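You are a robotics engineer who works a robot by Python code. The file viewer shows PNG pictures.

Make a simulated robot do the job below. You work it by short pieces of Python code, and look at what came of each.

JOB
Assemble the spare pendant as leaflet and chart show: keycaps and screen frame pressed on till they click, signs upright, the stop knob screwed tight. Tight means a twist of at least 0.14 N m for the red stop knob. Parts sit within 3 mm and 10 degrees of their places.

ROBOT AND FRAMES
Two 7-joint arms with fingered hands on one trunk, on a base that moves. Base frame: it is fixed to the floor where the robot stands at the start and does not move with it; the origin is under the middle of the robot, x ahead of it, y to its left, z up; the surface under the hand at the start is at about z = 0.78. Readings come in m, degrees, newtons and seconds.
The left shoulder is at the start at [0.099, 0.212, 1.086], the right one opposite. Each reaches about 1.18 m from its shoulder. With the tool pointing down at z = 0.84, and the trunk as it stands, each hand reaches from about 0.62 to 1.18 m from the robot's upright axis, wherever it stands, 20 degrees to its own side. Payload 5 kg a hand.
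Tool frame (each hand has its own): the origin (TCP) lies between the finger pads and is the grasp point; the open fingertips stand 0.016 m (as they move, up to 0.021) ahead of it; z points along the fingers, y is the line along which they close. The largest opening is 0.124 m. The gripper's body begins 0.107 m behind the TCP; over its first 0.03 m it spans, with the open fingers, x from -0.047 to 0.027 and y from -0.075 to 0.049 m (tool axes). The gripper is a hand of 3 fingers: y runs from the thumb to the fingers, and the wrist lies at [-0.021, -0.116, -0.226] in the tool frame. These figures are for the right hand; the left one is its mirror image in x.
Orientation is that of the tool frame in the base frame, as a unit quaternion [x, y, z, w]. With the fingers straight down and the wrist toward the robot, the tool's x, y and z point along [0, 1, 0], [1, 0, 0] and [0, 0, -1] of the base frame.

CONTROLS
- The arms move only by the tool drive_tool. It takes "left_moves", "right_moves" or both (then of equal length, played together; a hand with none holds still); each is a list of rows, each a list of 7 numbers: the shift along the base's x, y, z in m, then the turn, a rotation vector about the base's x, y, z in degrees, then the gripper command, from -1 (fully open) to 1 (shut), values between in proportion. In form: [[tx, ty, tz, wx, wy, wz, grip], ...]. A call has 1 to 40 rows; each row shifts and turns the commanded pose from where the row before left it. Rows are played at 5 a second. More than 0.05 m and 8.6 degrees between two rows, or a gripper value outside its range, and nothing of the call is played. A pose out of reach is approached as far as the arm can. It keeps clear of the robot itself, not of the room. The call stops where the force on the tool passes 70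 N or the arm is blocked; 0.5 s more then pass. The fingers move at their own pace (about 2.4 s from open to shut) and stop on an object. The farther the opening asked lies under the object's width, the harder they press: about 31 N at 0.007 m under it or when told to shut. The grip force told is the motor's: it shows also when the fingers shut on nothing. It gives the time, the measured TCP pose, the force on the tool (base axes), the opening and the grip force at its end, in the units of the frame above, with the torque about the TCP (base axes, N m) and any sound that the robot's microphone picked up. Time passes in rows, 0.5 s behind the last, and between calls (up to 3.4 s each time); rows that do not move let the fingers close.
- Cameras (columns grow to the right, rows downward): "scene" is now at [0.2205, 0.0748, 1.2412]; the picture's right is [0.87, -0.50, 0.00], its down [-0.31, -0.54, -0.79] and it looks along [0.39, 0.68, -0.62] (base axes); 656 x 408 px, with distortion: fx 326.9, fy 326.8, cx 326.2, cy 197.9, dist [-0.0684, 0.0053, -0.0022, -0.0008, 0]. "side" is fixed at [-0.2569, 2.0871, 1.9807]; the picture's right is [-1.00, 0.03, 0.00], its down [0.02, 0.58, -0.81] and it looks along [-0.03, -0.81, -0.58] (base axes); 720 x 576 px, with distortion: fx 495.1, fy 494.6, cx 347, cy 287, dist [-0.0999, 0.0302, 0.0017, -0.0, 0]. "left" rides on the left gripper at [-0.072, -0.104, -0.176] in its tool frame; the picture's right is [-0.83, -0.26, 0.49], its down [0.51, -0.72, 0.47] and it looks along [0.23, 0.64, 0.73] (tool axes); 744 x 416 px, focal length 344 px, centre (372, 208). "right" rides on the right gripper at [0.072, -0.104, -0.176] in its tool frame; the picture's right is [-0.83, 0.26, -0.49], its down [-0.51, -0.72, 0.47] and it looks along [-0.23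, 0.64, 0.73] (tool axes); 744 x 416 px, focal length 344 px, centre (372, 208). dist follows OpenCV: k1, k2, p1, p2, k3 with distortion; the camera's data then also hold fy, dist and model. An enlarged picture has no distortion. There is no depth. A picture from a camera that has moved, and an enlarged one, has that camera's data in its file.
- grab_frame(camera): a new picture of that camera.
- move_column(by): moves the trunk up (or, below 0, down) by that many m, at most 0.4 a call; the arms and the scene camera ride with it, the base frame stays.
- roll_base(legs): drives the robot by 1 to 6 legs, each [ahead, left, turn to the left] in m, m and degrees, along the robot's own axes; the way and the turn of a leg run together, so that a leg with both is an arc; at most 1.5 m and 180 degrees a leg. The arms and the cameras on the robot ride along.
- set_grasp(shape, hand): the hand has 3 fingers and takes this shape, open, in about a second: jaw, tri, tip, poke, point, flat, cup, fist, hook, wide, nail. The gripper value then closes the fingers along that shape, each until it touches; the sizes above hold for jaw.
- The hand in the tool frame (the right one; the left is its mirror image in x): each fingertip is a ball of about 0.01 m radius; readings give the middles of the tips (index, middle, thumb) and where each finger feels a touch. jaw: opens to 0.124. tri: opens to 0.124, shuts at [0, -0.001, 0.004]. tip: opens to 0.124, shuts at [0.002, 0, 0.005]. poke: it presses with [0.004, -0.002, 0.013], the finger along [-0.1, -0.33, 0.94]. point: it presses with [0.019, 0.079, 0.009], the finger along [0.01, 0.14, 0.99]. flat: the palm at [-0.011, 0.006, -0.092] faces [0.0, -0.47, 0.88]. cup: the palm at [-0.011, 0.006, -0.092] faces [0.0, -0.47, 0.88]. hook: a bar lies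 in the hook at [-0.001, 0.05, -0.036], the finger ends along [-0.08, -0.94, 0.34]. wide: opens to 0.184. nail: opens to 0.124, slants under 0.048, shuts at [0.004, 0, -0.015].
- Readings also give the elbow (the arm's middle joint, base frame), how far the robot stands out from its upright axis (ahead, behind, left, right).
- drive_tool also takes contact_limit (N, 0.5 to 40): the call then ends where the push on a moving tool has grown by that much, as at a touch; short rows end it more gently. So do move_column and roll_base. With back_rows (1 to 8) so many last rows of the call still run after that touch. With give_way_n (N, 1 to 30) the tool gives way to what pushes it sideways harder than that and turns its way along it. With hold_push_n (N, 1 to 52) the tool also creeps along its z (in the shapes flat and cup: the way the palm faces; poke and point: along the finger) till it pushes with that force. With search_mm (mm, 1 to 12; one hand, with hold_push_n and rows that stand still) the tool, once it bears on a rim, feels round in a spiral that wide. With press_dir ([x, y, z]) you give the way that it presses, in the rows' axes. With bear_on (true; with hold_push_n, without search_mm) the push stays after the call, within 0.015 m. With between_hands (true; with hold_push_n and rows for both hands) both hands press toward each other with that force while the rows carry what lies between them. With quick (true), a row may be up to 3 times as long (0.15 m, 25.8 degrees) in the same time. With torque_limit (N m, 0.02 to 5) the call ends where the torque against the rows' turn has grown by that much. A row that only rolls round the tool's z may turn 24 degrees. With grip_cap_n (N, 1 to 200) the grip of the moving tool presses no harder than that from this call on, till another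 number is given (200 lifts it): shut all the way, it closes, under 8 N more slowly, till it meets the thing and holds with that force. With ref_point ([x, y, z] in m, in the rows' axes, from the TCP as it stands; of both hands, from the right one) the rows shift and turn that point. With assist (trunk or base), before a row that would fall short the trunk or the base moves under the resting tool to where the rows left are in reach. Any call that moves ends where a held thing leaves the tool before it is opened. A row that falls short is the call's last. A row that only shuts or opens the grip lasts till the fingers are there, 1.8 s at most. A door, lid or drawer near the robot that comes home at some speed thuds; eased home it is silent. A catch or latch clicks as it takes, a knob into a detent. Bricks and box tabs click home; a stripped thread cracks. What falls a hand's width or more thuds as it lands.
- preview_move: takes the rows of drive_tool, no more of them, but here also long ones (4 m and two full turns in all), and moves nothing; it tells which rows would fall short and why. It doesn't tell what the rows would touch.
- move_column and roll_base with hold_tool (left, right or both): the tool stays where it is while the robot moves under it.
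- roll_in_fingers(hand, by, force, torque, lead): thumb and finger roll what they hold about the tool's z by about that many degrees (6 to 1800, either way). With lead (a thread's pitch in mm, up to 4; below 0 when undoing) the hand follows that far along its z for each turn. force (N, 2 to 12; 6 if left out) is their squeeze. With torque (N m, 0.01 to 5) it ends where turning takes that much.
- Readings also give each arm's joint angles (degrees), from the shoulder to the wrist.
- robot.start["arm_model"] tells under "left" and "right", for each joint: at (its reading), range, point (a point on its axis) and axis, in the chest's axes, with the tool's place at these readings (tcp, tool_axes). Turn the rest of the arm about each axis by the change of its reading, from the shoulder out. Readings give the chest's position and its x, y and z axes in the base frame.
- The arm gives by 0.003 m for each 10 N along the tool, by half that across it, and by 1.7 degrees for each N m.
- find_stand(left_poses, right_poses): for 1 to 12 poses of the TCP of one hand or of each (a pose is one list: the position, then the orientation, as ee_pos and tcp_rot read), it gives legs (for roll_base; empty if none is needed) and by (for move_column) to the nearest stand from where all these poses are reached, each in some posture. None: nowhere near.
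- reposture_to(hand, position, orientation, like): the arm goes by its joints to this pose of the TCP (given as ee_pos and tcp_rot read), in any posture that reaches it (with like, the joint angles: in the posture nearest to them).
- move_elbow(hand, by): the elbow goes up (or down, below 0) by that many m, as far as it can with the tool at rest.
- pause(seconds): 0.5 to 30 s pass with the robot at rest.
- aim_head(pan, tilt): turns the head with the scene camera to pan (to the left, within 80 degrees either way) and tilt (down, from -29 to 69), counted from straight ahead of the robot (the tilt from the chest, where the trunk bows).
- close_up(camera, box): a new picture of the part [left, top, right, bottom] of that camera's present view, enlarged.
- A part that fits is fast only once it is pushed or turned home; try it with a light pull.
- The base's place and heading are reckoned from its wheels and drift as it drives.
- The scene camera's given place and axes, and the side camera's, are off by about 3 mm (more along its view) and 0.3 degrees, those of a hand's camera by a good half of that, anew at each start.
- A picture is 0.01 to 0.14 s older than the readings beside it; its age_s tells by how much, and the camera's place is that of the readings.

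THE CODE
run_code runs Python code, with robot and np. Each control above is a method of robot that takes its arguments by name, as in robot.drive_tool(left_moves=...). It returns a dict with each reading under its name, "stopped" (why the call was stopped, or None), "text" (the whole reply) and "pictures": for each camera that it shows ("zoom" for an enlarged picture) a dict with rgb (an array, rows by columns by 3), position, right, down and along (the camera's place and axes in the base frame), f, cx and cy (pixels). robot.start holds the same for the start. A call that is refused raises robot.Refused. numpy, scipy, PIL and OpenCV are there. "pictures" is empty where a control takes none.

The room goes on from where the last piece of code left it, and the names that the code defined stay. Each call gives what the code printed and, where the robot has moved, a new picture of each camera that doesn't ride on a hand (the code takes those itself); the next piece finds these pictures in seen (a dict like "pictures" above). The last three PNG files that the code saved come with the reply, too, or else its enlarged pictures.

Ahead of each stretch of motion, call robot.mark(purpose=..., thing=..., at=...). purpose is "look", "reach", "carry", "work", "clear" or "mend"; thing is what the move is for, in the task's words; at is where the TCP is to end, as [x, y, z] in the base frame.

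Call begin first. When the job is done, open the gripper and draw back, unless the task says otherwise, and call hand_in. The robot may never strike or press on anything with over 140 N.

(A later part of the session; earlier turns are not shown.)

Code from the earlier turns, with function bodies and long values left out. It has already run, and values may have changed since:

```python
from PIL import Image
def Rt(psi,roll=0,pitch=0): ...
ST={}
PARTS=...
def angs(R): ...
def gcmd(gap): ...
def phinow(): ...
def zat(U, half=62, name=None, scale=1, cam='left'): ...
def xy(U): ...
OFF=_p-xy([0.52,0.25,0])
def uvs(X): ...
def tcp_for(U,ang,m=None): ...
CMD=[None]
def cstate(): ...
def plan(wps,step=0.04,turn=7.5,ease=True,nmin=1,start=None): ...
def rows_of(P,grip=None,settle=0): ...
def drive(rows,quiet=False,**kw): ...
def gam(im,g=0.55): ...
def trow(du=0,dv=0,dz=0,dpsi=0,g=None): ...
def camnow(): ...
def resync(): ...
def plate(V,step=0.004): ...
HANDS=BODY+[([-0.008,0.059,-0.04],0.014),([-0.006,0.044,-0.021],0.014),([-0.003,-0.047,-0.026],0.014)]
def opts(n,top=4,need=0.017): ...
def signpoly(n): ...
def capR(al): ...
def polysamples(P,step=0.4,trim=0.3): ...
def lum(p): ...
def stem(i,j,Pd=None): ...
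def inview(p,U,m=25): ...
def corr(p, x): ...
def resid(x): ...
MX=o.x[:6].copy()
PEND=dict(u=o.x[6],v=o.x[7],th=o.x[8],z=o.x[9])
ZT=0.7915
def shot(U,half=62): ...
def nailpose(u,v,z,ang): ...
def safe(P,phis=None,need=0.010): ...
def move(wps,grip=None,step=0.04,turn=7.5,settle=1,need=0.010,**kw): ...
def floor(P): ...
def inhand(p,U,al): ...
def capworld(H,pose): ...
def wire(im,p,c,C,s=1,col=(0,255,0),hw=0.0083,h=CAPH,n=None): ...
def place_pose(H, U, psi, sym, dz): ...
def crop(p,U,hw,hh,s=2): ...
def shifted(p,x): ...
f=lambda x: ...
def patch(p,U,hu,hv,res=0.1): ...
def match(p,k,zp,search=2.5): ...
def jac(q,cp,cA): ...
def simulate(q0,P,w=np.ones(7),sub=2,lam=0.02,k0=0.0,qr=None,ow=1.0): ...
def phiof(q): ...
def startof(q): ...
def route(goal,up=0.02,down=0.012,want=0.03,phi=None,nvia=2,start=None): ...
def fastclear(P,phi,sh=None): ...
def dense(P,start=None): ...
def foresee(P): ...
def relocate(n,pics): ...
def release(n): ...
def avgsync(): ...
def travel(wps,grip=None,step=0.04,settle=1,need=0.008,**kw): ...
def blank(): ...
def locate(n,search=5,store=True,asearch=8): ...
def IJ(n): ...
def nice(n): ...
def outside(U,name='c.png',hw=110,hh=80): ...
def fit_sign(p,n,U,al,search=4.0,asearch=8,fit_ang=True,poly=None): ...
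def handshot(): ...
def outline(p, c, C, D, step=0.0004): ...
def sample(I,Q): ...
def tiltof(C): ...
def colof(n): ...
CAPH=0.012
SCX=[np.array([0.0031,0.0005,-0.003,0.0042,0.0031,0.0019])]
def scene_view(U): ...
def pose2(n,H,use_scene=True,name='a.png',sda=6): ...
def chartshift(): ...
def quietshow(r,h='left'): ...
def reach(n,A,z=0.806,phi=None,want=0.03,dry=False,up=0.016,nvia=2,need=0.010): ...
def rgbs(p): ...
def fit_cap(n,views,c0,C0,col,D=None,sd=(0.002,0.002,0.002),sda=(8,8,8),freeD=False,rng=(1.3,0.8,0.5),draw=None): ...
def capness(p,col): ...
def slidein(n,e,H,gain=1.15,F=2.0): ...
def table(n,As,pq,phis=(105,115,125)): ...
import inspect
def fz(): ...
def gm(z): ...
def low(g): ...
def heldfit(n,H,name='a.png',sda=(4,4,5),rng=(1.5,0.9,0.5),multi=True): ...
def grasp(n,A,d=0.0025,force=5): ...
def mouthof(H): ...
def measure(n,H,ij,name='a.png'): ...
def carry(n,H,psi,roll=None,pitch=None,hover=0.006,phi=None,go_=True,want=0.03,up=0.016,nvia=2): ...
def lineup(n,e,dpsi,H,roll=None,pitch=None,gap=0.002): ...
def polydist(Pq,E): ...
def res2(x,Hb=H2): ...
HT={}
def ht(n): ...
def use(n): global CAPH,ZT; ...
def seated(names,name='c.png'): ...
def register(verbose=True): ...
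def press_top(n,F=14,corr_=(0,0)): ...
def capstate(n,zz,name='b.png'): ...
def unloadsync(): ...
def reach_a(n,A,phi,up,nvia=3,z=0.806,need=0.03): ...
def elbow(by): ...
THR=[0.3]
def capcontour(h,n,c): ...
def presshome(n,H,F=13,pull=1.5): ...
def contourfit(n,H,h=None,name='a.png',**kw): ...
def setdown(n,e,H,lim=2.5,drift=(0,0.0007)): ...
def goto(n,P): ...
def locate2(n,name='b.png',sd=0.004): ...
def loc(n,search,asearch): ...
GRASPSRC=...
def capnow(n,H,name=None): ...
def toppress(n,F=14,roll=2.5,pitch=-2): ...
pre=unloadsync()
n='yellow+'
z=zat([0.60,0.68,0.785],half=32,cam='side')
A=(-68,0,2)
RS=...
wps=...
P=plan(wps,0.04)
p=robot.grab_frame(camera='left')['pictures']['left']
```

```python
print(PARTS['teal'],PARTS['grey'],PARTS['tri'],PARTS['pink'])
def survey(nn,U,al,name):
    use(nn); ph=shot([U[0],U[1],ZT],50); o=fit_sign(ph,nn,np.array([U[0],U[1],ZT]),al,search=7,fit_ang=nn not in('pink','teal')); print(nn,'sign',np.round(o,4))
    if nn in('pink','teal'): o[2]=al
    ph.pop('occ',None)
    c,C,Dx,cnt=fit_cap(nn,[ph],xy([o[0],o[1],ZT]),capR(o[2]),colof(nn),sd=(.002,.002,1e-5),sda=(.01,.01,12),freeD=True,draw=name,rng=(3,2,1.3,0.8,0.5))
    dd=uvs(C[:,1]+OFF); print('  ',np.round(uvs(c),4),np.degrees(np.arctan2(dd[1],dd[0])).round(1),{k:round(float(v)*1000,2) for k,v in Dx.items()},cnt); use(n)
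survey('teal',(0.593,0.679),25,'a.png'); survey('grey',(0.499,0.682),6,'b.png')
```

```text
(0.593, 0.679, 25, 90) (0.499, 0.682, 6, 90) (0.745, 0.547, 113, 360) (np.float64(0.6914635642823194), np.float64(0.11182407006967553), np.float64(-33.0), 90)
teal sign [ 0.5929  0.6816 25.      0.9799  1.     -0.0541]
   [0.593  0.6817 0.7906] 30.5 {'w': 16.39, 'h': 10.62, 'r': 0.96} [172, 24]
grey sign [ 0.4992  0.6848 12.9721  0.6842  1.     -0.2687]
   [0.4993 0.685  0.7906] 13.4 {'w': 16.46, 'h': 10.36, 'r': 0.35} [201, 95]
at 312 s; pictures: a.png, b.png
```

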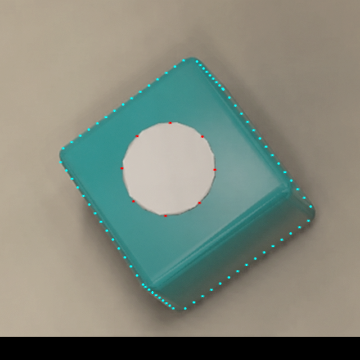

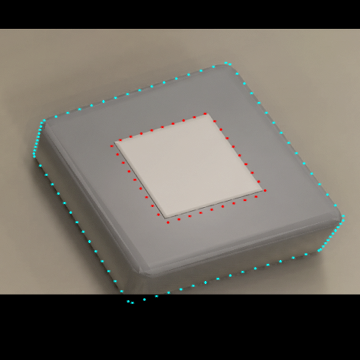

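```python
for k_ in('teal','grey','tri','pink'): HT[k_]=0.0102
PARTS['teal']=(0.5925,0.681,30.5,90); PARTS['grey']=(0.4985,0.6845,13.4,90)
exec(inspect.getsource(signpoly).replace("4.2*np","3.95*np"))
use(n); PARTS[n]=(0.6434,0.6796,16.4,90)
H=grasp(n,A,0.0019); print(np.round(angs(capR(0)@H[1].T),1),ST['left_touch'],phinow())
def carry_plan(n,H,psi,roll=None,pitch=None,hover=0.006,phi=100,want=0.032,init=None,nvia=3):
    ij=IJ(n); goal=place_pose(H,stem(*ij),psi,PARTS[n][3],CAPH+hover); a=goal[3:]
    if roll is not None: a[1]=roll
    if pitch is not None: a[2]=pitch
    goal=tcp_for(stem(*ij)+[0,0,hover],a,mouthof(H)+[0,-0.0005,0])
    wps=route(goal,up=0.016,down=0.016,phi=phi,want=want,nvia=nvia,init=init); print(np.round(wps,3)[1:-2].tolist(),np.round(goal,4))
    P=plan(wps,0.035); foresee(P); print(robot.preview_move(left_moves=rows_of(P,None,0))['text'][:120]); return P
def carry_go(n,H,P):
    robot.mark(purpose='carry',thing=nice(n),at=[float(x) for x in xy(P[-1][:3])])
    drive(rows_of(P,None,2)); return measure(n,H,IJ(n))
P=carry_plan(n,H,0,roll=0,pitch=1,phi=95,init=[(0.684,0.576,0.863,-65,-3,2),(0.686,0.405,0.898,-51,0,1),(0.598,0.29,0.884,-22,0,0)])
```

```text
yellow+ [643.4 679.6  16.3] score [0.4  0.33]
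yellow+ outline [643.3 679.6 791.5] 17.2 [82, 47]
t 312.5  [0.6469 0.6805 0.7813] F [ 0.6  0.3 -0. ] gap 0.0238 gf 0.0
yellow+ [643.5 679.3  16.5] score [1. 1.]
  off mm [-0.  -1.4  2.4] tool [-0.6  1.2 -2.4]
t 313.1  [0.6468 0.6807 0.7829] F [-0.7  0.5  0. ] gap 0.0238 gf 0.0
yellow+ [643.1 678.5  16.4] score [0.99 0.99]
  off mm [-0.1 -0.6  0.8] tool [-0.3  0.5 -0.8]
t 314.6  [0.6492 0.6792 0.7841] F [ 0.1 -0.3  0.5] gap 0.0095 gf 5.1
  held [-5.1 -2.7 -8.4] [np.float64(15.6), np.float64(1.1)] [75, 83] z samples [783.3 783.2 782.4 782.9 782.2 784.1]
[-83.6   1.2   2.5] [[0.0007, 0.0077, -0.0072], None, [-0.0014, -0.0097, -0.0067]] 117.70901641871615
[[0.676, 0.573, 0.856, -61.908, -2.812, 2.0], [0.679, 0.406, 0.895, -46.836, -0.104, 1.0], [0.601, 0.287, 0.883, -18.076, 0.042, 0.0]] [0.5104 0.2765 0.8318 6.6479 0.     1.    ]
rows 19 phi now 118 sim [117 113 111 110 111 110 103  99  96  95] clear mm [83 74 50 35 38 47 56 64 58 51 37 31 35 52 67 78 67 67 76] min 30 q end [  78   55 -109  136   12  -82  104]
every row is in reach
left fingertips at the last pose, as now bent (base frame): [[0.371, 0.462, 0.846], [0.346, 0.468,
at 315 s; pictures: scene, side, a.png
```

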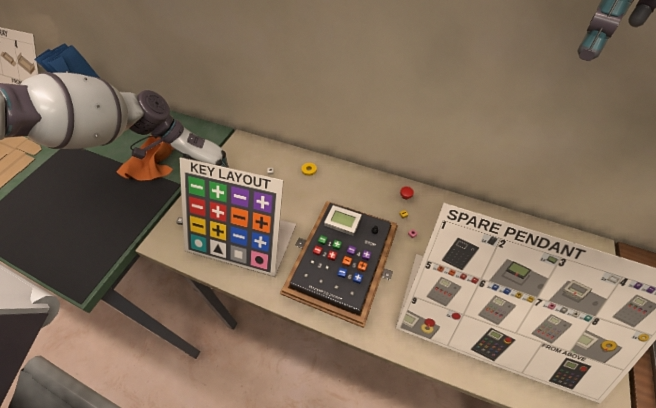

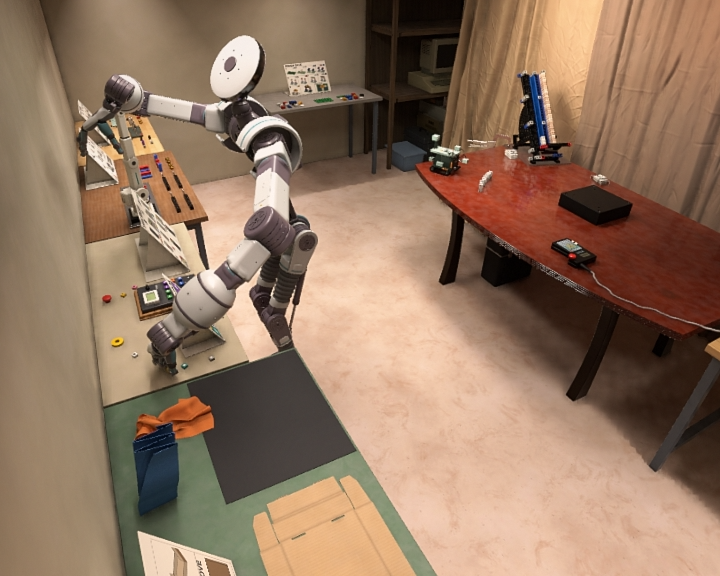

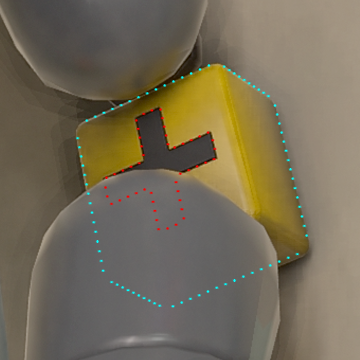

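```python
H=(H[0]+np.array([0.0001,0.0002,0.0003]),H[1])
e,dpsi,H2=carry_go(n,H,P)
e,dpsi,H2=lineup(n,e,dpsi,H2,gap=0.002)
```

```text
t 319.1  [0.5075 0.2766 0.8309] F [ 0.   0.3 -0.2] gap 0.0088 gf 4.8
   angs [ 6.7 -0.1  1. ] err [-2.9  0.1 -0.9] q [76, 55, -107, 136, 11, -82, 102] phi 93 [0.078, 0.166, 0.287]
cap [505.5 271.7 838.9  90.9] tilt 2.2 in hand [-5.5 -3.1 -8.1] [102, 81] marks 18 | mouth to stem mm [  3.67  -1.05 -16.49] turn -0.7 level at [-1.3  2.7]
t 319.8  [0.5123 0.276  0.83  ] F [-0.2  0.2 -0.2] gap 0.0088 gf 4.8
cap [510.5 271.  837.5  90.6] tilt 2.2 in hand [-5.5 -3.1 -8.1] [99, 81] marks 19 | mouth to stem mm [ -1.31   0.63 -14.74] turn -0.4 level at [-1.2  2.8]
at 320 s; pictures: scene, side, a.png
```

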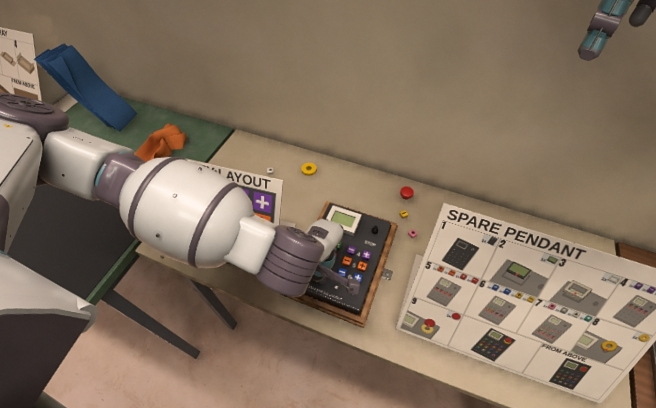

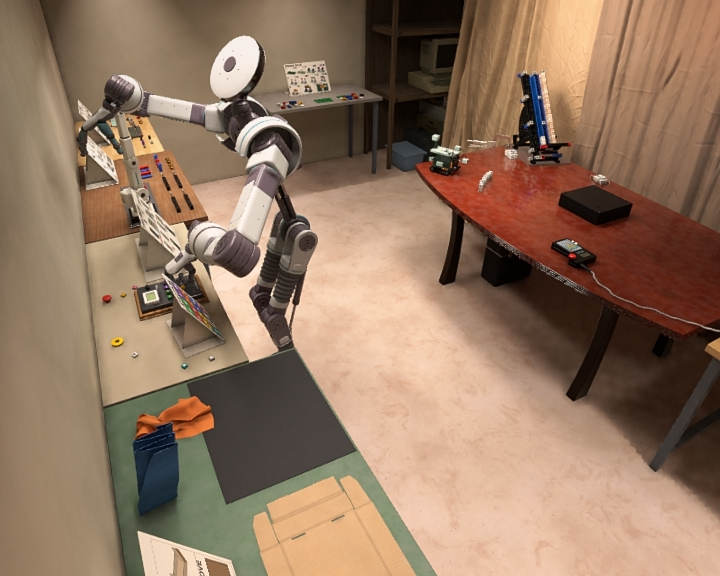

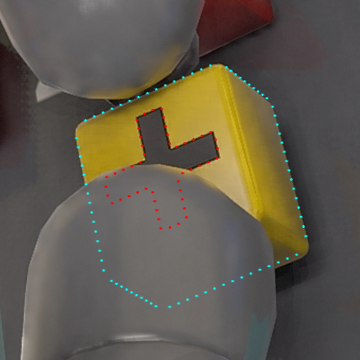

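```python
e,dpsi,H2=setdown(n,e,H2,lim=2.2,drift=(0,0.0006))
```

```text
t 321.6 stopped in row 6 (left hand): the force on the tool changed  [0.5122 0.2757 0.8256] F [-1.7 -0.2  0.7] gap 0.0092 gf 5.0
cap [509.2 271.6 833.   91. ] tilt 2.6 in hand [-5.4 -3.  -8.1] [93, 76] marks 19 | mouth to stem mm [ -0.55   0.17 -10.61] turn -0.8 level at [1.9 2.8]
at 322 s; pictures: scene, side, a.png
```

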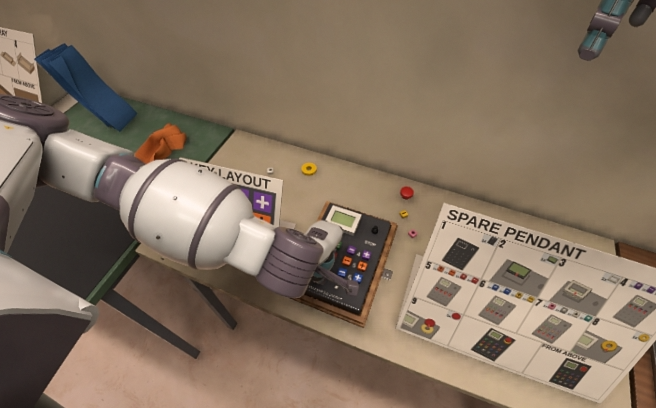

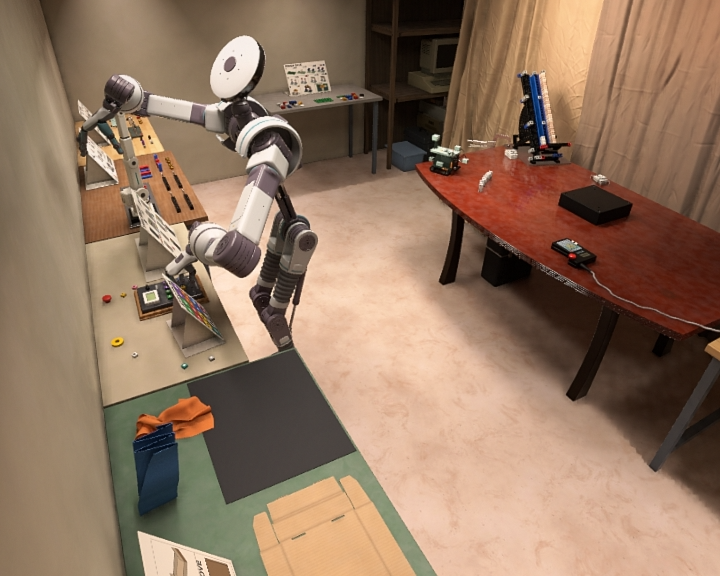

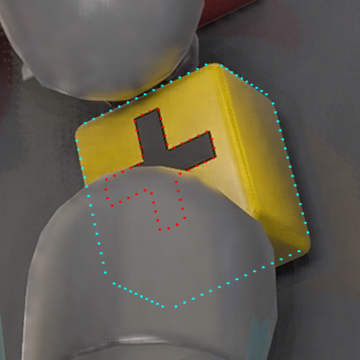

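```python
def capstate(n,zz,name='b.png'):
    d,k=register(False); S=stem(*IJ(n))+d
    ph=corr(zat(S+[0,0,zz],45),MX)
    c,C,Dx,cnt=fit_cap(n,[ph],xy(S+[0,0,zz]),capR(PEND['th']),colof(n),sd=(.002,.002,1e-5),sda=(8,8,6),draw=name,rng=(2,1.3,0.8,0.5))
    U=uvs(c); nz=uvs(C[:,2]+OFF); m=U-nz*CAPH-S; ry=U-uvs(ph['position']); ry/=-ry[2]; k_=-(m[:2]@ry[:2])/(ry[:2]@ry[:2])
    print('  cap normal deg',np.round(np.degrees(nz[:2]),1),cnt,'mouth depth if on axis %.2f'%((m[2]-k_)*1000),'left over',np.round((m[:2]+k_*ry[:2])*1000,2))
    return (m[2]-k_)*1000,np.degrees(np.hypot(*nz[:2]))
def letgo_press(n):
    r=drive([trow(dz=0.0002,g=gcmd(0.0135))],quiet=True); dep,tl=capstate(n,ht(n)-0.0033,'b.png')
    if dep<-2.2 and tl<5: print(toppress(n)); capstate(n,ht(n)-0.004,'a.png')
letgo_press(n)
```

```text
t 322.4  [0.5121 0.2761 0.8253] F [-1.  -0.2  0. ] gap 0.0116 gf 0.0
  cap normal deg [-0.8  0.9] [117, 89] mouth depth if on axis -3.07 left over [ 0.21 -0.25]
t 323.7  [0.4982 0.2785 0.8323] F [-1.1  0.  -0.7] gap 0.0144 gf 0.1
  nail rel stem [-0.5 -0.1 14.1]
t 325.6  [0.4998 0.2789 0.825 ] F [ 1.5  2.3 12.8] gap 0.0127 gf 0.0 heard: snap
  touch [-0.0114, 0.01, -0.0046] rel stem [ 0.6 -1.5  7.1] mean force [0.43, 2.65, 12.82]
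True
  cap normal deg [1.4 0. ] [144, 93] mouth depth if on axis -5.00 left over [ 0.07 -0.1 ]
at 326 s; pictures: scene, side, b.png, a.png
```

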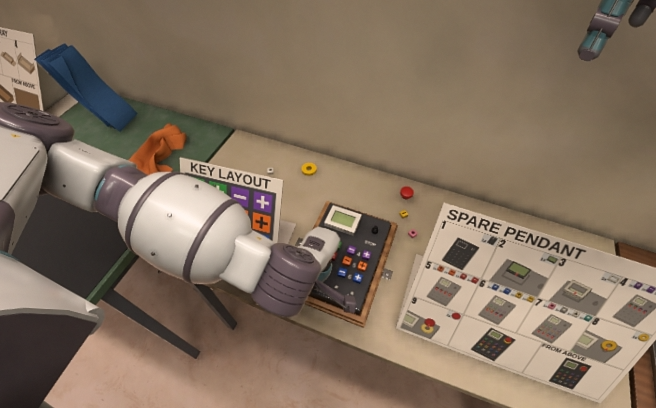

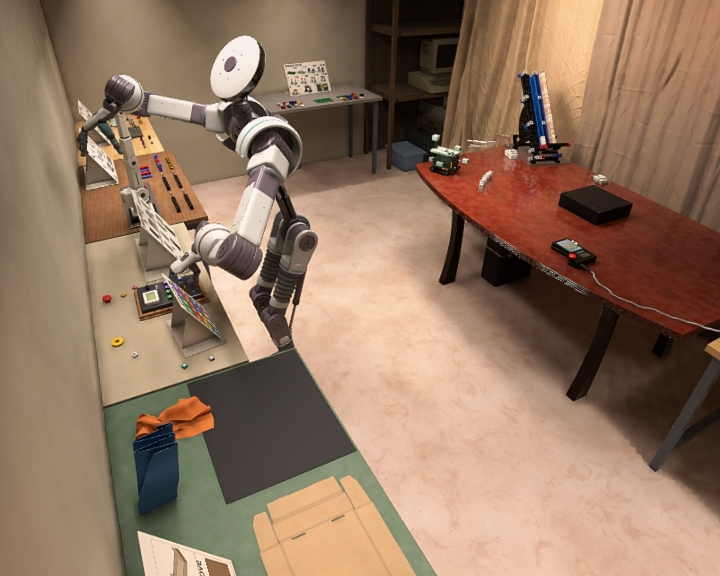

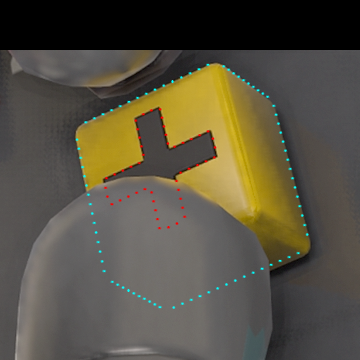

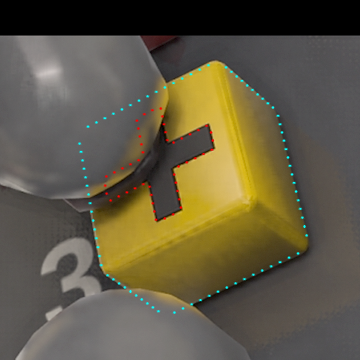

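```python
pre=unloadsync()
n='yellow-'; use(n); print(PARTS[n])
table(n,[(ps,r_,p_) for ps in(46,) for r_ in(0,4,8) for p_ in(0,4,8)]+[(-128,r_,p_) for r_ in(6,10,14) for p_ in(0,4)],[0],phis=(80,95,110))
table(n,[(-39,r_,p_) for r_ in(0,8,14) for p_ in(0,5)],[-90],phis=(80,95,110))
s=scene_view([0.55,0.255,0.825]); z=zat([0.745,0.14,0.785],half=30,cam='scene'); Image.fromarray(gam(z['rgb'],0.8)).save('a.png')
```

```text
(np.float64(0.740899263209285), np.float64(0.14788851491384652), np.float64(46.41031755911552), 180)
yellow- [46, 0, 0] [-10, -11, -12] place {0: [44, 44]}
yellow- [46, 0, 4] [-4, -5, -6] place {0: [44, 44]}
yellow- [46, 0, 8] [1, 0, 0] place {0: [44, 44]}
yellow- [46, 4, 0] [-1, -2, -3] place {0: [47, 47]}
yellow- [46, 4, 4] [4, 2, 1] place {0: [48, 48]}
yellow- [46, 4, 8] [9, 8, 7] place {0: [48, 48]}
yellow- [46, 8, 0] [-3, -1, -1] place {0: [50, 50]}
yellow- [46, 8, 4] [9, 11, 10] place {0: [50, 50]}
yellow- [46, 8, 8] [20, 18, 17] place {0: [51, 51]}
yellow- [-128, 6, 0] [0, 2, 4] place {0: [48, 48]}
yellow- [-128, 6, 4] [9, 10, 12] place {0: [49, 49]}
yellow- [-128, 10, 0] [12, 14, 17] place {0: [51, 51]}
yellow- [-128, 10, 4] [16, 22, 25] place {0: [51, 51]}
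yellow- [-128, 14, 0] [7, 26, 29] place {0: [54, 54]}
yellow- [-128, 14, 4] [8, 35, 37] place {0: [54, 54]}
yellow- [-39, 0, 0] [-28, 0, 31] place {-90: [-1, 0]}
yellow- [-39, 0, 5] [-14, 13, 45] place {-90: [7, 7]}
yellow- [-39, 8, 0] [-18, 6, 37] place {-90: [15, 15]}
yellow- [-39, 8, 5] [-5, 20, 35] place {-90: [20, 20]}
yellow- [-39, 14, 0] [-9, 12, 27] place {-90: [15, 15]}
yellow- [-39, 14, 5] [-1, 22, 22] place {-90: [20, 20]}
at 326 s; pictures: a.png
```

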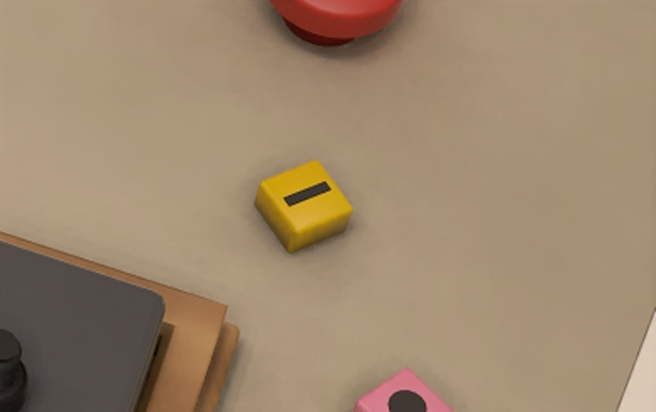

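```python
def onplane(p,q,zz):
    ry=p['along']+p['right']*(q[0]-p['cx'])/p['f']+p['down']*(q[1]-p['cy'])/p['f']; return uvs(p['position']+ry*(zz-p['position'][2])/ry[2])
zz=shifted(z,SCX[0]); cs=[onplane(zz,(238,328),0.789),onplane(zz,(226,305),0.805),onplane(zz,(165,300),0.817)]; print(np.round(cs,3),np.round(onplane(zz,(307,192),ZT),4))
A=(-128,13,3); w=nailpose(0.741,0.148,0.787,A); R=Rt(*A); C_=np.array([uvs(xy(w[:3])+R@np.array(c)) for c,_ in HANDS]); Rr=np.array([r_ for _,r_ in HANDS])
for c in cs+[np.array([0.81,0.157,0.80]),np.array([0.6915,0.1118,0.785])]: print(np.round(c,3),np.round((np.linalg.norm(C_-c,axis=1)-Rr).min()*1000))
P,k=reach_a(n,A,100,0.016+pre); foresee(P)
```

```text
[[0.699 0.154 0.789]
 [0.693 0.158 0.805]
 [0.681 0.172 0.817]] [0.743  0.149  0.7896]
[0.699 0.154 0.789] 28.0
[0.693 0.158 0.805] 33.0
[0.681 0.172 0.817] 52.0
[0.81  0.157 0.8  ] 40.0
[0.692 0.112 0.785] 8.0
[[0.558, 0.246, 0.867, -27.76, 4.592, -0.989], [0.621, 0.211, 0.866, -61.016, 7.343, 0.34], [0.688, 0.172, 0.874, -94.996, 10.392, 1.67]] [58. 53. 60. 70. 82. 97. 98. 86. 82. 74. 66. 54. 53. 77. 80. 85. 85. 63. 42. 28. 29.] 19 [58. 53. 60. 70. 82. 97. 98. 86. 82. 80. 77. 75. 75. 77. 80. 85. 86. 64. 43. 30. 30.]
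rows 21 phi now 92 sim [ 92  94  97 100 104 111 126 141 142 142 142] clear mm [58 53 60 70 82 97 98 86 82 73 66 53 51 54 80 85 85 63 42 28 29] min 28 q end [ 112   15 -147   80   -3   35   46]
at 326 s; pictures: none, as the robot has not moved
```

```python
A=(-128,14,0.5)
P,k=reach_a(n,A,98,0.016+pre); print(np.round(fastclear(P,90)*1000))
o=goto(n,P); seated(['yellow+'])
```

```text
[[0.558, 0.246, 0.867, -27.801, 4.839, -1.614], [0.62, 0.211, 0.866, -61.185, 7.814, -0.91], [0.686, 0.171, 0.874, -96.484, 11.403, -0.205]] [58. 53. 59. 69. 81. 96. 98. 85. 81. 73. 65. 53. 50. 51. 55. 82. 89. 65. 41. 26. 26.] 19 [58. 53. 59. 69. 81. 96. 98. 85. 81. 80. 73. 71. 73. 74. 77. 82. 90. 66. 42. 27. 28.]
[58. 53. 59. 69. 81. 96. 98. 85. 81. 79. 67. 64. 66. 73. 77. 82. 89. 65. 41. 26. 27.]
t 331.1  [0.7427 0.1425 0.7997] F [ 0.3  0.3 -0.2] gap 0.0221 gf 0.0
   angs [-128.7   14.2    1.1] err [-0.8 -0.9 -1.5] q [90, 30, -107, 79, 124, -49, -104] phi 102 [0.07, 0.106, 0.025]
yellow- [742.3 149.5  46.2] score [0.71 0.69]
  seated yellow+ [-0.07 -0.18] deg 1.4 score 0.99
at 331 s; pictures: scene, side, a.png, c.png
```

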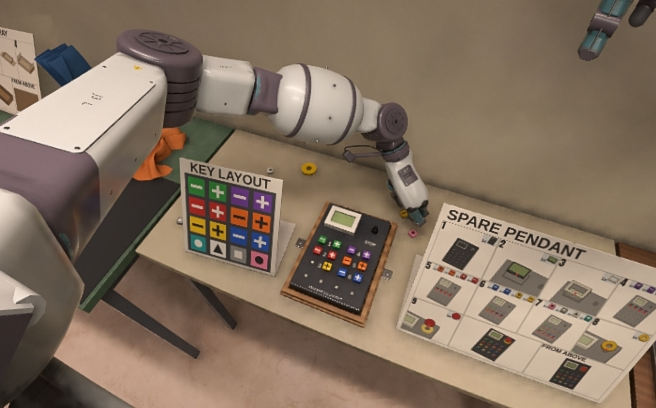

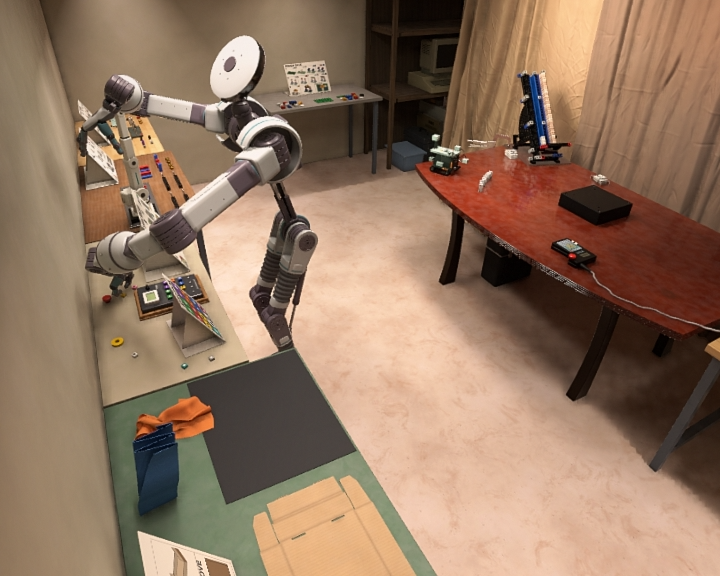

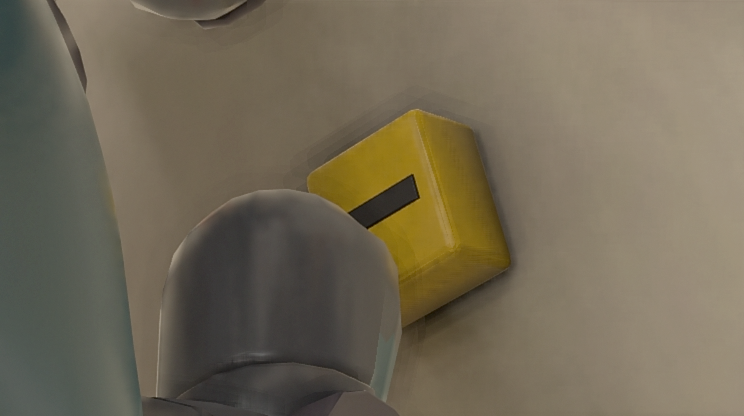

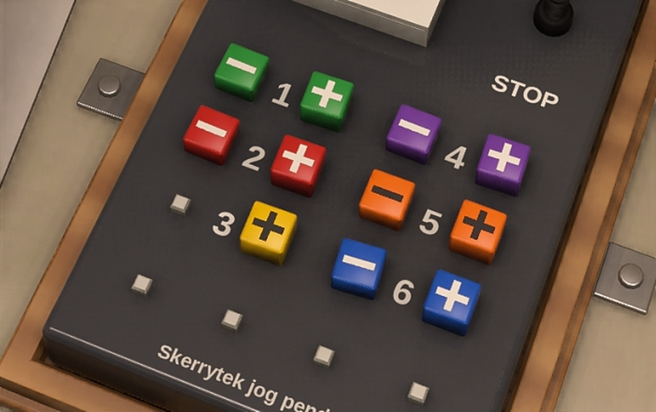

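```python
def blendsync():
    c=CMD[0]; avgsync()
    if c is not None: CMD[0]=(CMD[0][0]*0.55+c[0]*0.45,CMD[0][1])
    return cstate()
GRASPSRC=GRASPSRC.replace("t,R=p['raw']; s=avgsync();","t,R=p['raw']; s=blendsync();"); exec(GRASPSRC)
PARTS[n]=(0.7423,0.1495,46.2,180)
H=grasp(n,A,0.0021); print(np.round(angs(capR(0)@H[1].T),1),ST['left_touch'],phinow())
P=carry_plan(n,H,0,roll=9,pitch=1,phi=95)
```

```text
yellow- [742.3 149.6  46.2] score [0.71 0.69]
yellow- outline [742.1 149.7 789.6] 46.1 [105, 65]
t 332.0  [0.7451 0.1457 0.7832] F [ 0.2  0.3 -0.7] gap 0.0221 gf 0.1
yellow- [743.6 149.9  46.4] score [1. 1.]
  off mm [ 1.  -0.5 -0.4] tool [ 0.9 -0.2  0.7]
t 333.3  [0.7452 0.1458 0.7832] F [-0.1 -0.4  0.3] gap 0.0099 gf 4.8
  held [-1.7 -2.6 -7.1] [np.float64(45.1), np.float64(1.4)] [69, 42] z samples [783.  783.2 783.1 783.2]
[-173.9   13.6    2. ] [[-0.0008, 0.0062, -0.0063], None, [0.0008, -0.0111, -0.0072]] 101.37510737931126
[[0.703, 0.172, 0.879, -96.113, 13.094, 0.668], [0.628, 0.227, 0.865, -61.103, 11.439, 0.779], [0.568, 0.269, 0.865, -27.673, 10.206, 0.889]] [0.5105 0.3107 0.8315 6.3034 9.     1.    ]
rows 21 phi now 101 sim [101 104 110 124 110 103  99  96  94  92  91] clear mm [25 38 59 81 91 86 84 83 70 72 75 76 81 92 90 87 79 71 61 51 51] min 25 q end [  74   55 -104  136   13  -89   95]
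every row is in reach
left fingertips at the last pose, as now bent (base frame): [[0.359, 0.489, 0.844], [0.339, 0.489,
at 333 s; pictures: scene, side, a.png
```

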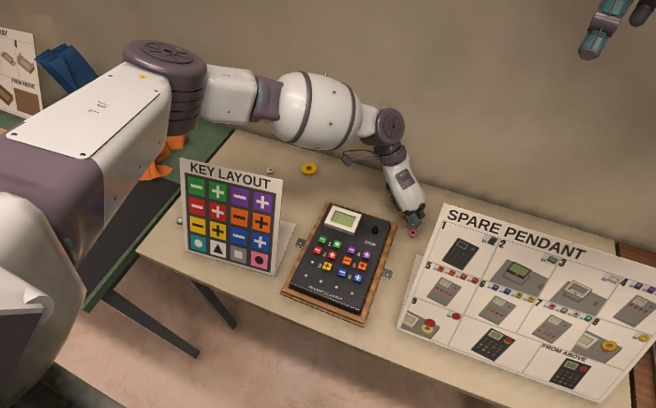

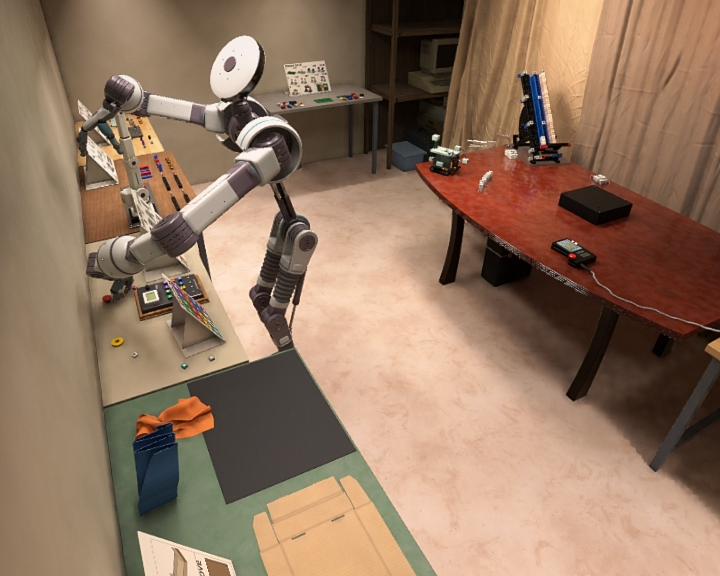

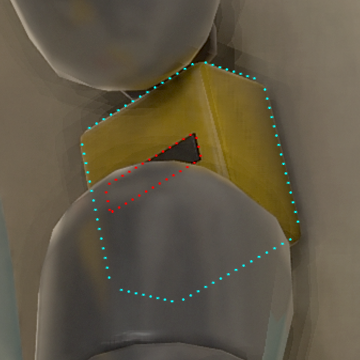

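```python
e,dpsi,H2=carry_go(n,H,P); print(ST['left_touch'])
THR[0]=0.2; Hc,h,q=contourfit(n,H2,name='b.png'); print(np.round(Hc[0]*1000,1),q,np.round(angs(capR(0)@Hc[1].T),1),np.round(mouthof(Hc)*1000,1),np.round(mouthof(H2)*1000,1))
```

```text
t 338.1  [0.5098 0.3088 0.8319] F [ 0.2 -0.4 -0.4] gap 0.0091 gf 5.4
   angs [5.6 9.4 0.8] err [-0.7 -1.9  0.4] q [70, 55, -99, 136, 11, -89, 92] phi 89 [0.054, 0.16, 0.284]
cap [507.6 306.  837.3 179.4] tilt 4.2 in hand [-2.5 -3.4 -7.2] [99, 37] marks 24 | mouth to stem mm [  1.6    1.39 -14.82] turn 0.8 level at [13.   2.6]
[[0.001, 0.0066, -0.006], None, [0.0026, -0.0111, -0.0063]]
[-2.7 -3.6 -7.2] (120, 10, 0.07, 0.22) [-175.9   10.5    4.3] [-4.6 -2.9  2.8] [-4.8 -3.   2.7]
at 338 s; pictures: scene, side, a.png, b.png
```

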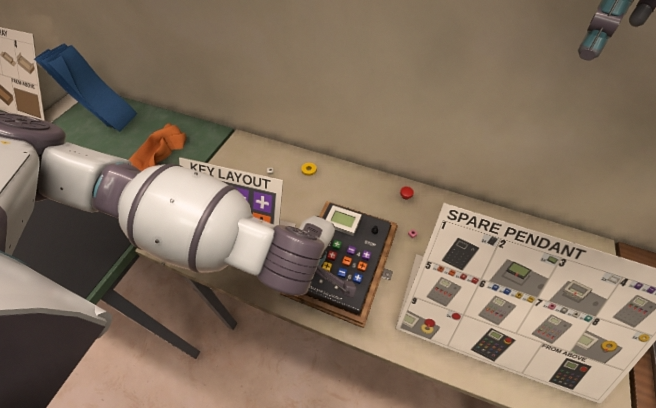

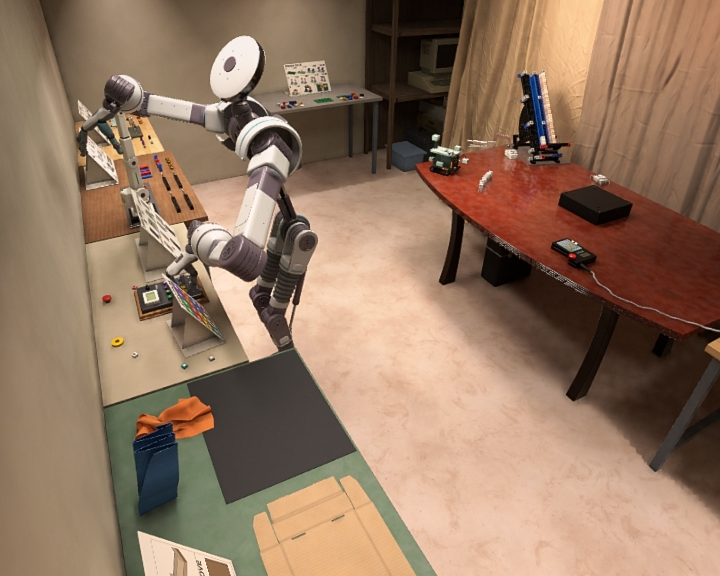

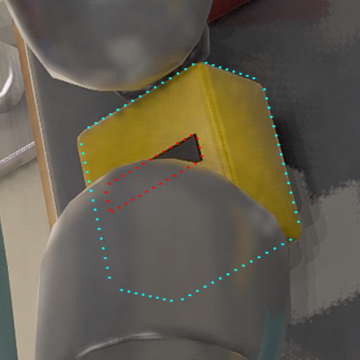

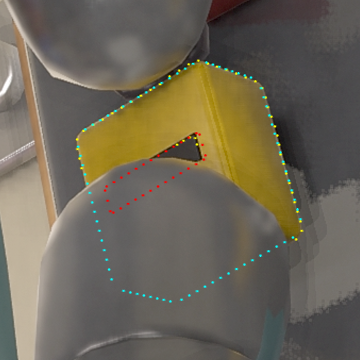

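```python
e,dpsi,H2=lineup(n,e*[0.9,0.9,1],dpsi,H2,roll=10,gap=0.002)
if np.hypot(e[0],e[1])<0.0017: e,dpsi,H2=setdown(n,e,H2,lim=2.2,drift=(0,0.0006))
```

```text
t 338.9  [0.511  0.3103 0.8287] F [ 0.  0. -0.] gap 0.0091 gf 5.2
cap [ 508.3  308.   835.5 -179.4] tilt 3.7 in hand [-2.5 -3.4 -7.2] [95, 37] marks 25 | mouth to stem mm [  0.52  -0.4  -13.25] turn -0.4 level at [13.1  2.8]
t 341.0 stopped in row 8 (left hand): the force on the tool changed  [0.5117 0.3109 0.8241] F [-0.6  0.1  0.3] gap 0.009 gf 4.6
cap [ 507.8  306.6  831.6 -179. ] tilt 2.8 in hand [-2.6 -3.4 -7.2] [102, 36] marks 24 | mouth to stem mm [-0.19  0.75 -8.88] turn -0.7 level at [11.5  3.2]
at 341 s; pictures: scene, side, a.png
```

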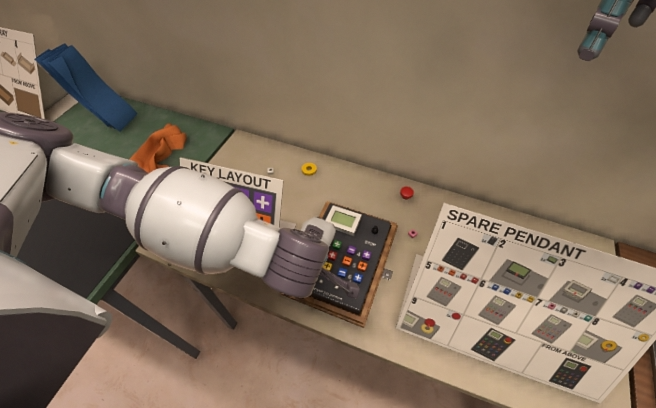

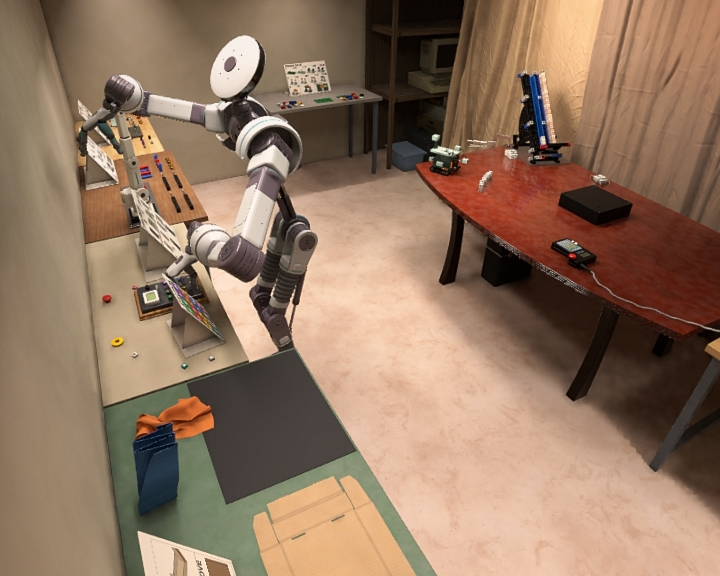

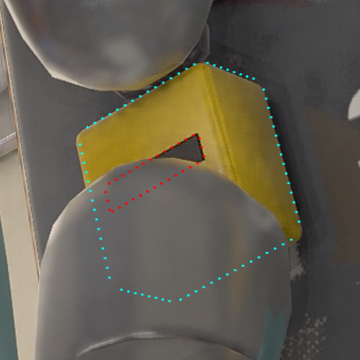

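```python
letgo_press(n)
```

```text
t 342.1  [0.511  0.3099 0.8235] F [-1.9 -0.8  0.5] gap 0.0138 gf 0.1
  cap normal deg [-0.4  1.1] [108, 54] mouth depth if on axis -3.49 left over [ 0.53 -0.44]
t 343.1  [0.4975 0.3166 0.8297] F [ 0.6 -0.1 -0.1] gap 0.014 gf 0.1
  nail rel stem [ 0.1  1.1 10.5]
t 345.2  [0.4996 0.315  0.8242] F [ 1.   3.3 13.3] gap 0.0133 gf 0.0 heard: snap
  touch [-0.0114, 0.0095, -0.0068] rel stem [ 0.9 -1.1  6.8] mean force [-0.41, 3.46, 13.29]
True
  cap normal deg [ 0.1 -0.1] [145, 80] mouth depth if on axis -4.73 left over [ 0.22 -0.27]
at 345 s; pictures: scene, side, b.png, a.png
```

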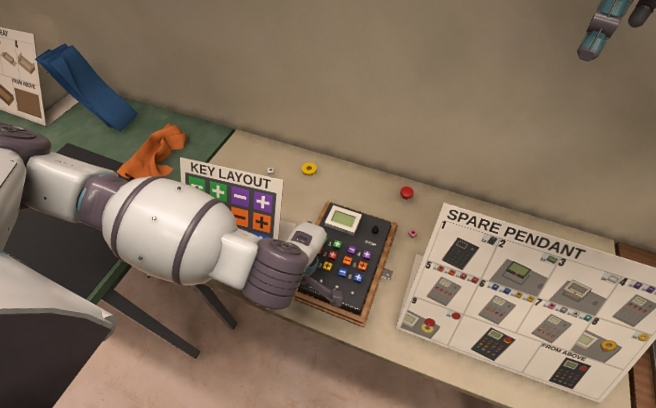

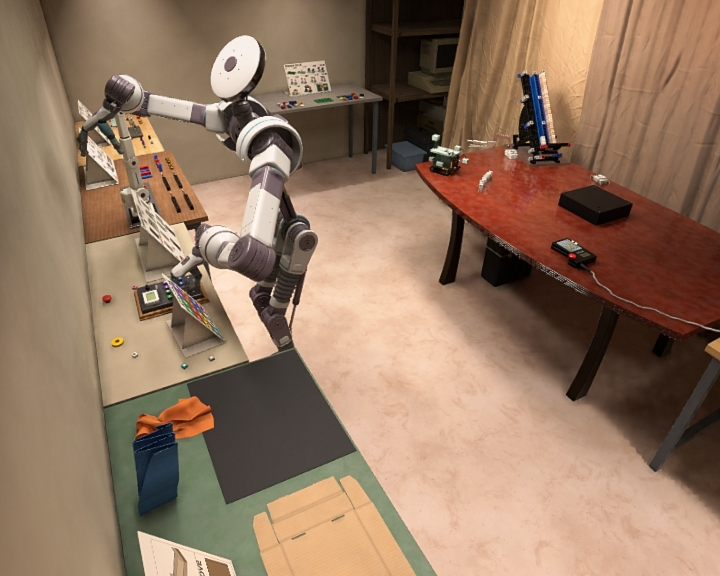

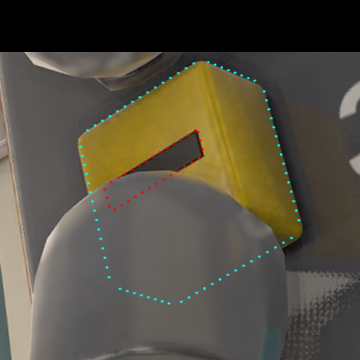

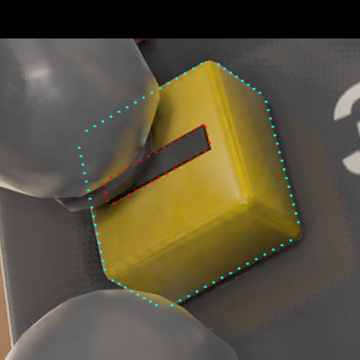

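```python
p=robot.close_up(camera='scene',box=[505,275,655,369])['pictures']['zoom']; Image.fromarray(p['rgb']).resize((1312,816),Image.LANCZOS).save('a.png')
p=robot.close_up(camera='scene',box=[392,285,512,360])['pictures']['zoom']; Image.fromarray(p['rgb']).resize((984,612),Image.LANCZOS).save('b.png')
z=zat([0.7433,0.548,0.785],half=14,cam='side'); Image.fromarray(gam(z['rgb'],0.8)).save('c.png')
```

```text
at 345 s; pictures: a.png, b.png, c.png
```

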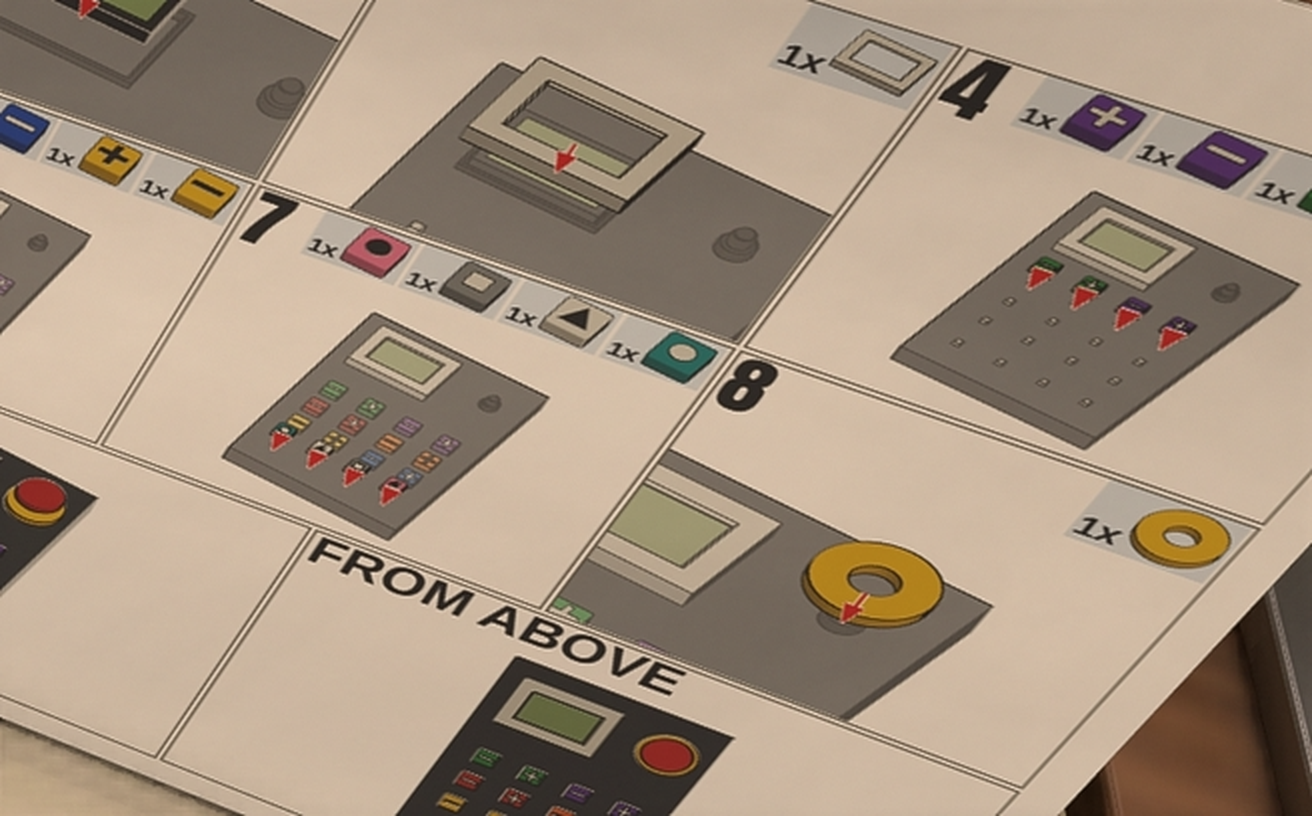

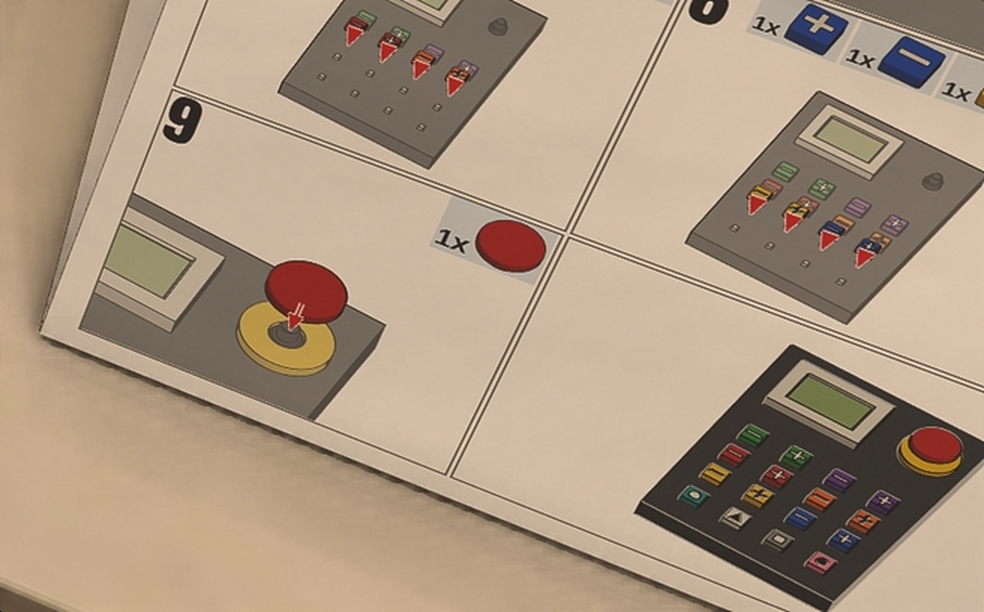

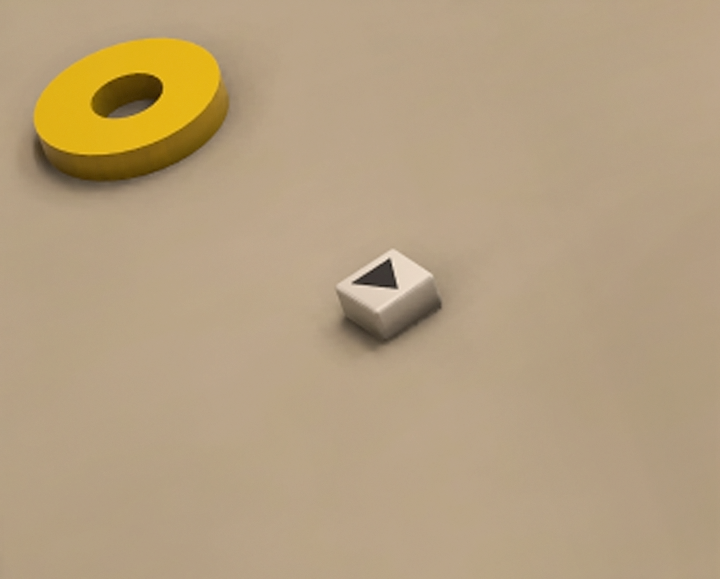

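```python
pre=unloadsync()
n='teal'; use(n)
table(n,[(-55,r_,p_) for r_ in(-8,-4,0,4) for p_ in(0,3)],[-85],phis=(90,100,110,120))
A=(-55,-2,3)
wps=route(nailpose(*PARTS[n][:2],0.804,A),up=0.016+pre,down=0.02,phi=92,want=0.035,init=[(0.60,0.30,0.884,-22,0,0),(0.685,0.41,0.90,-50,0,1),(0.67,0.59,0.87,-62,-3,2)]); print(np.round(wps,3)[1:-2].tolist())
P=plan(wps,0.04); foresee(P)
```

```text
teal [-55, -8, 0] [57, 57, 57, 57] place {-85: [3, 3]}
teal [-55, -8, 3] [56, 56, 56, 56] place {-85: [7, 7]}
teal [-55, -4, 0] [55, 55, 55, 55] place {-85: [17, 17]}
teal [-55, -4, 3] [54, 54, 54, 54] place {-85: [20, 20]}
teal [-55, 0, 0] [53, 53, 53, 53] place {-85: [24, 24]}
teal [-55, 0, 3] [52, 52, 52, 52] place {-85: [26, 26]}
teal [-55, 4, 0] [50, 50, 50, 50] place {-85: [25, 25]}
teal [-55, 4, 3] [49, 49, 49, 49] place {-85: [27, 27]}
[[0.608, 0.296, 0.886, -19.296, 0.394, 0.0], [0.682, 0.405, 0.897, -44.55, -0.064, 1.0], [0.655, 0.582, 0.862, -55.344, -2.892, 2.0]]
rows 18 phi now 90 sim [ 90  93  95 100 104 106 107 110 115] clear mm [41 51 61 59 48 37 33 43 56 60 63 56 47 41 48 51 58 55] min 32 q end [  83   80 -105   88  130  -38  -77]
at 345 s; pictures: none, as the robot has not moved
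```

```python
A=(-55,3,3); wps[-1]=np.array(nailpose(*PARTS[n][:2],0.804,A)); wps[-2]=wps[-1]+[0,0,0.02,0,0,0]; P=plan(wps,0.04); c,_=foresee(P); assert c>0.025
o=goto(n,P); seated(['yellow-']); o,h=locate2(n)
```

```text
rows 18 phi now 90 sim [ 90  93  95 100 104 106 107 110 115] clear mm [41 51 61 59 48 37 33 43 56 60 63 56 47 41 43 43 54 53] min 32 q end [  84   82 -106   91  127  -33  -76]
t 349.5  [0.5952 0.6824 0.7976] F [ 0.2 -0.2 -0.3] gap 0.0245 gf 0.0
   angs [-54.9   3.    3.7] err [-1.4  0.6 -0.7] q [82, 82, -104, 91, 124, -33, -74] phi 116 [0.053, 0.535, 0.215]
teal [593.2 680.2  30.5] score [0.75 0.75]
  seated yellow- [-0.14 -0.17] deg 2.8 score 0.99
teal outline [593.  680.2 789.6] 31.1 [91, 17]
at 349 s; pictures: scene, side, a.png, c.png, b.png
```

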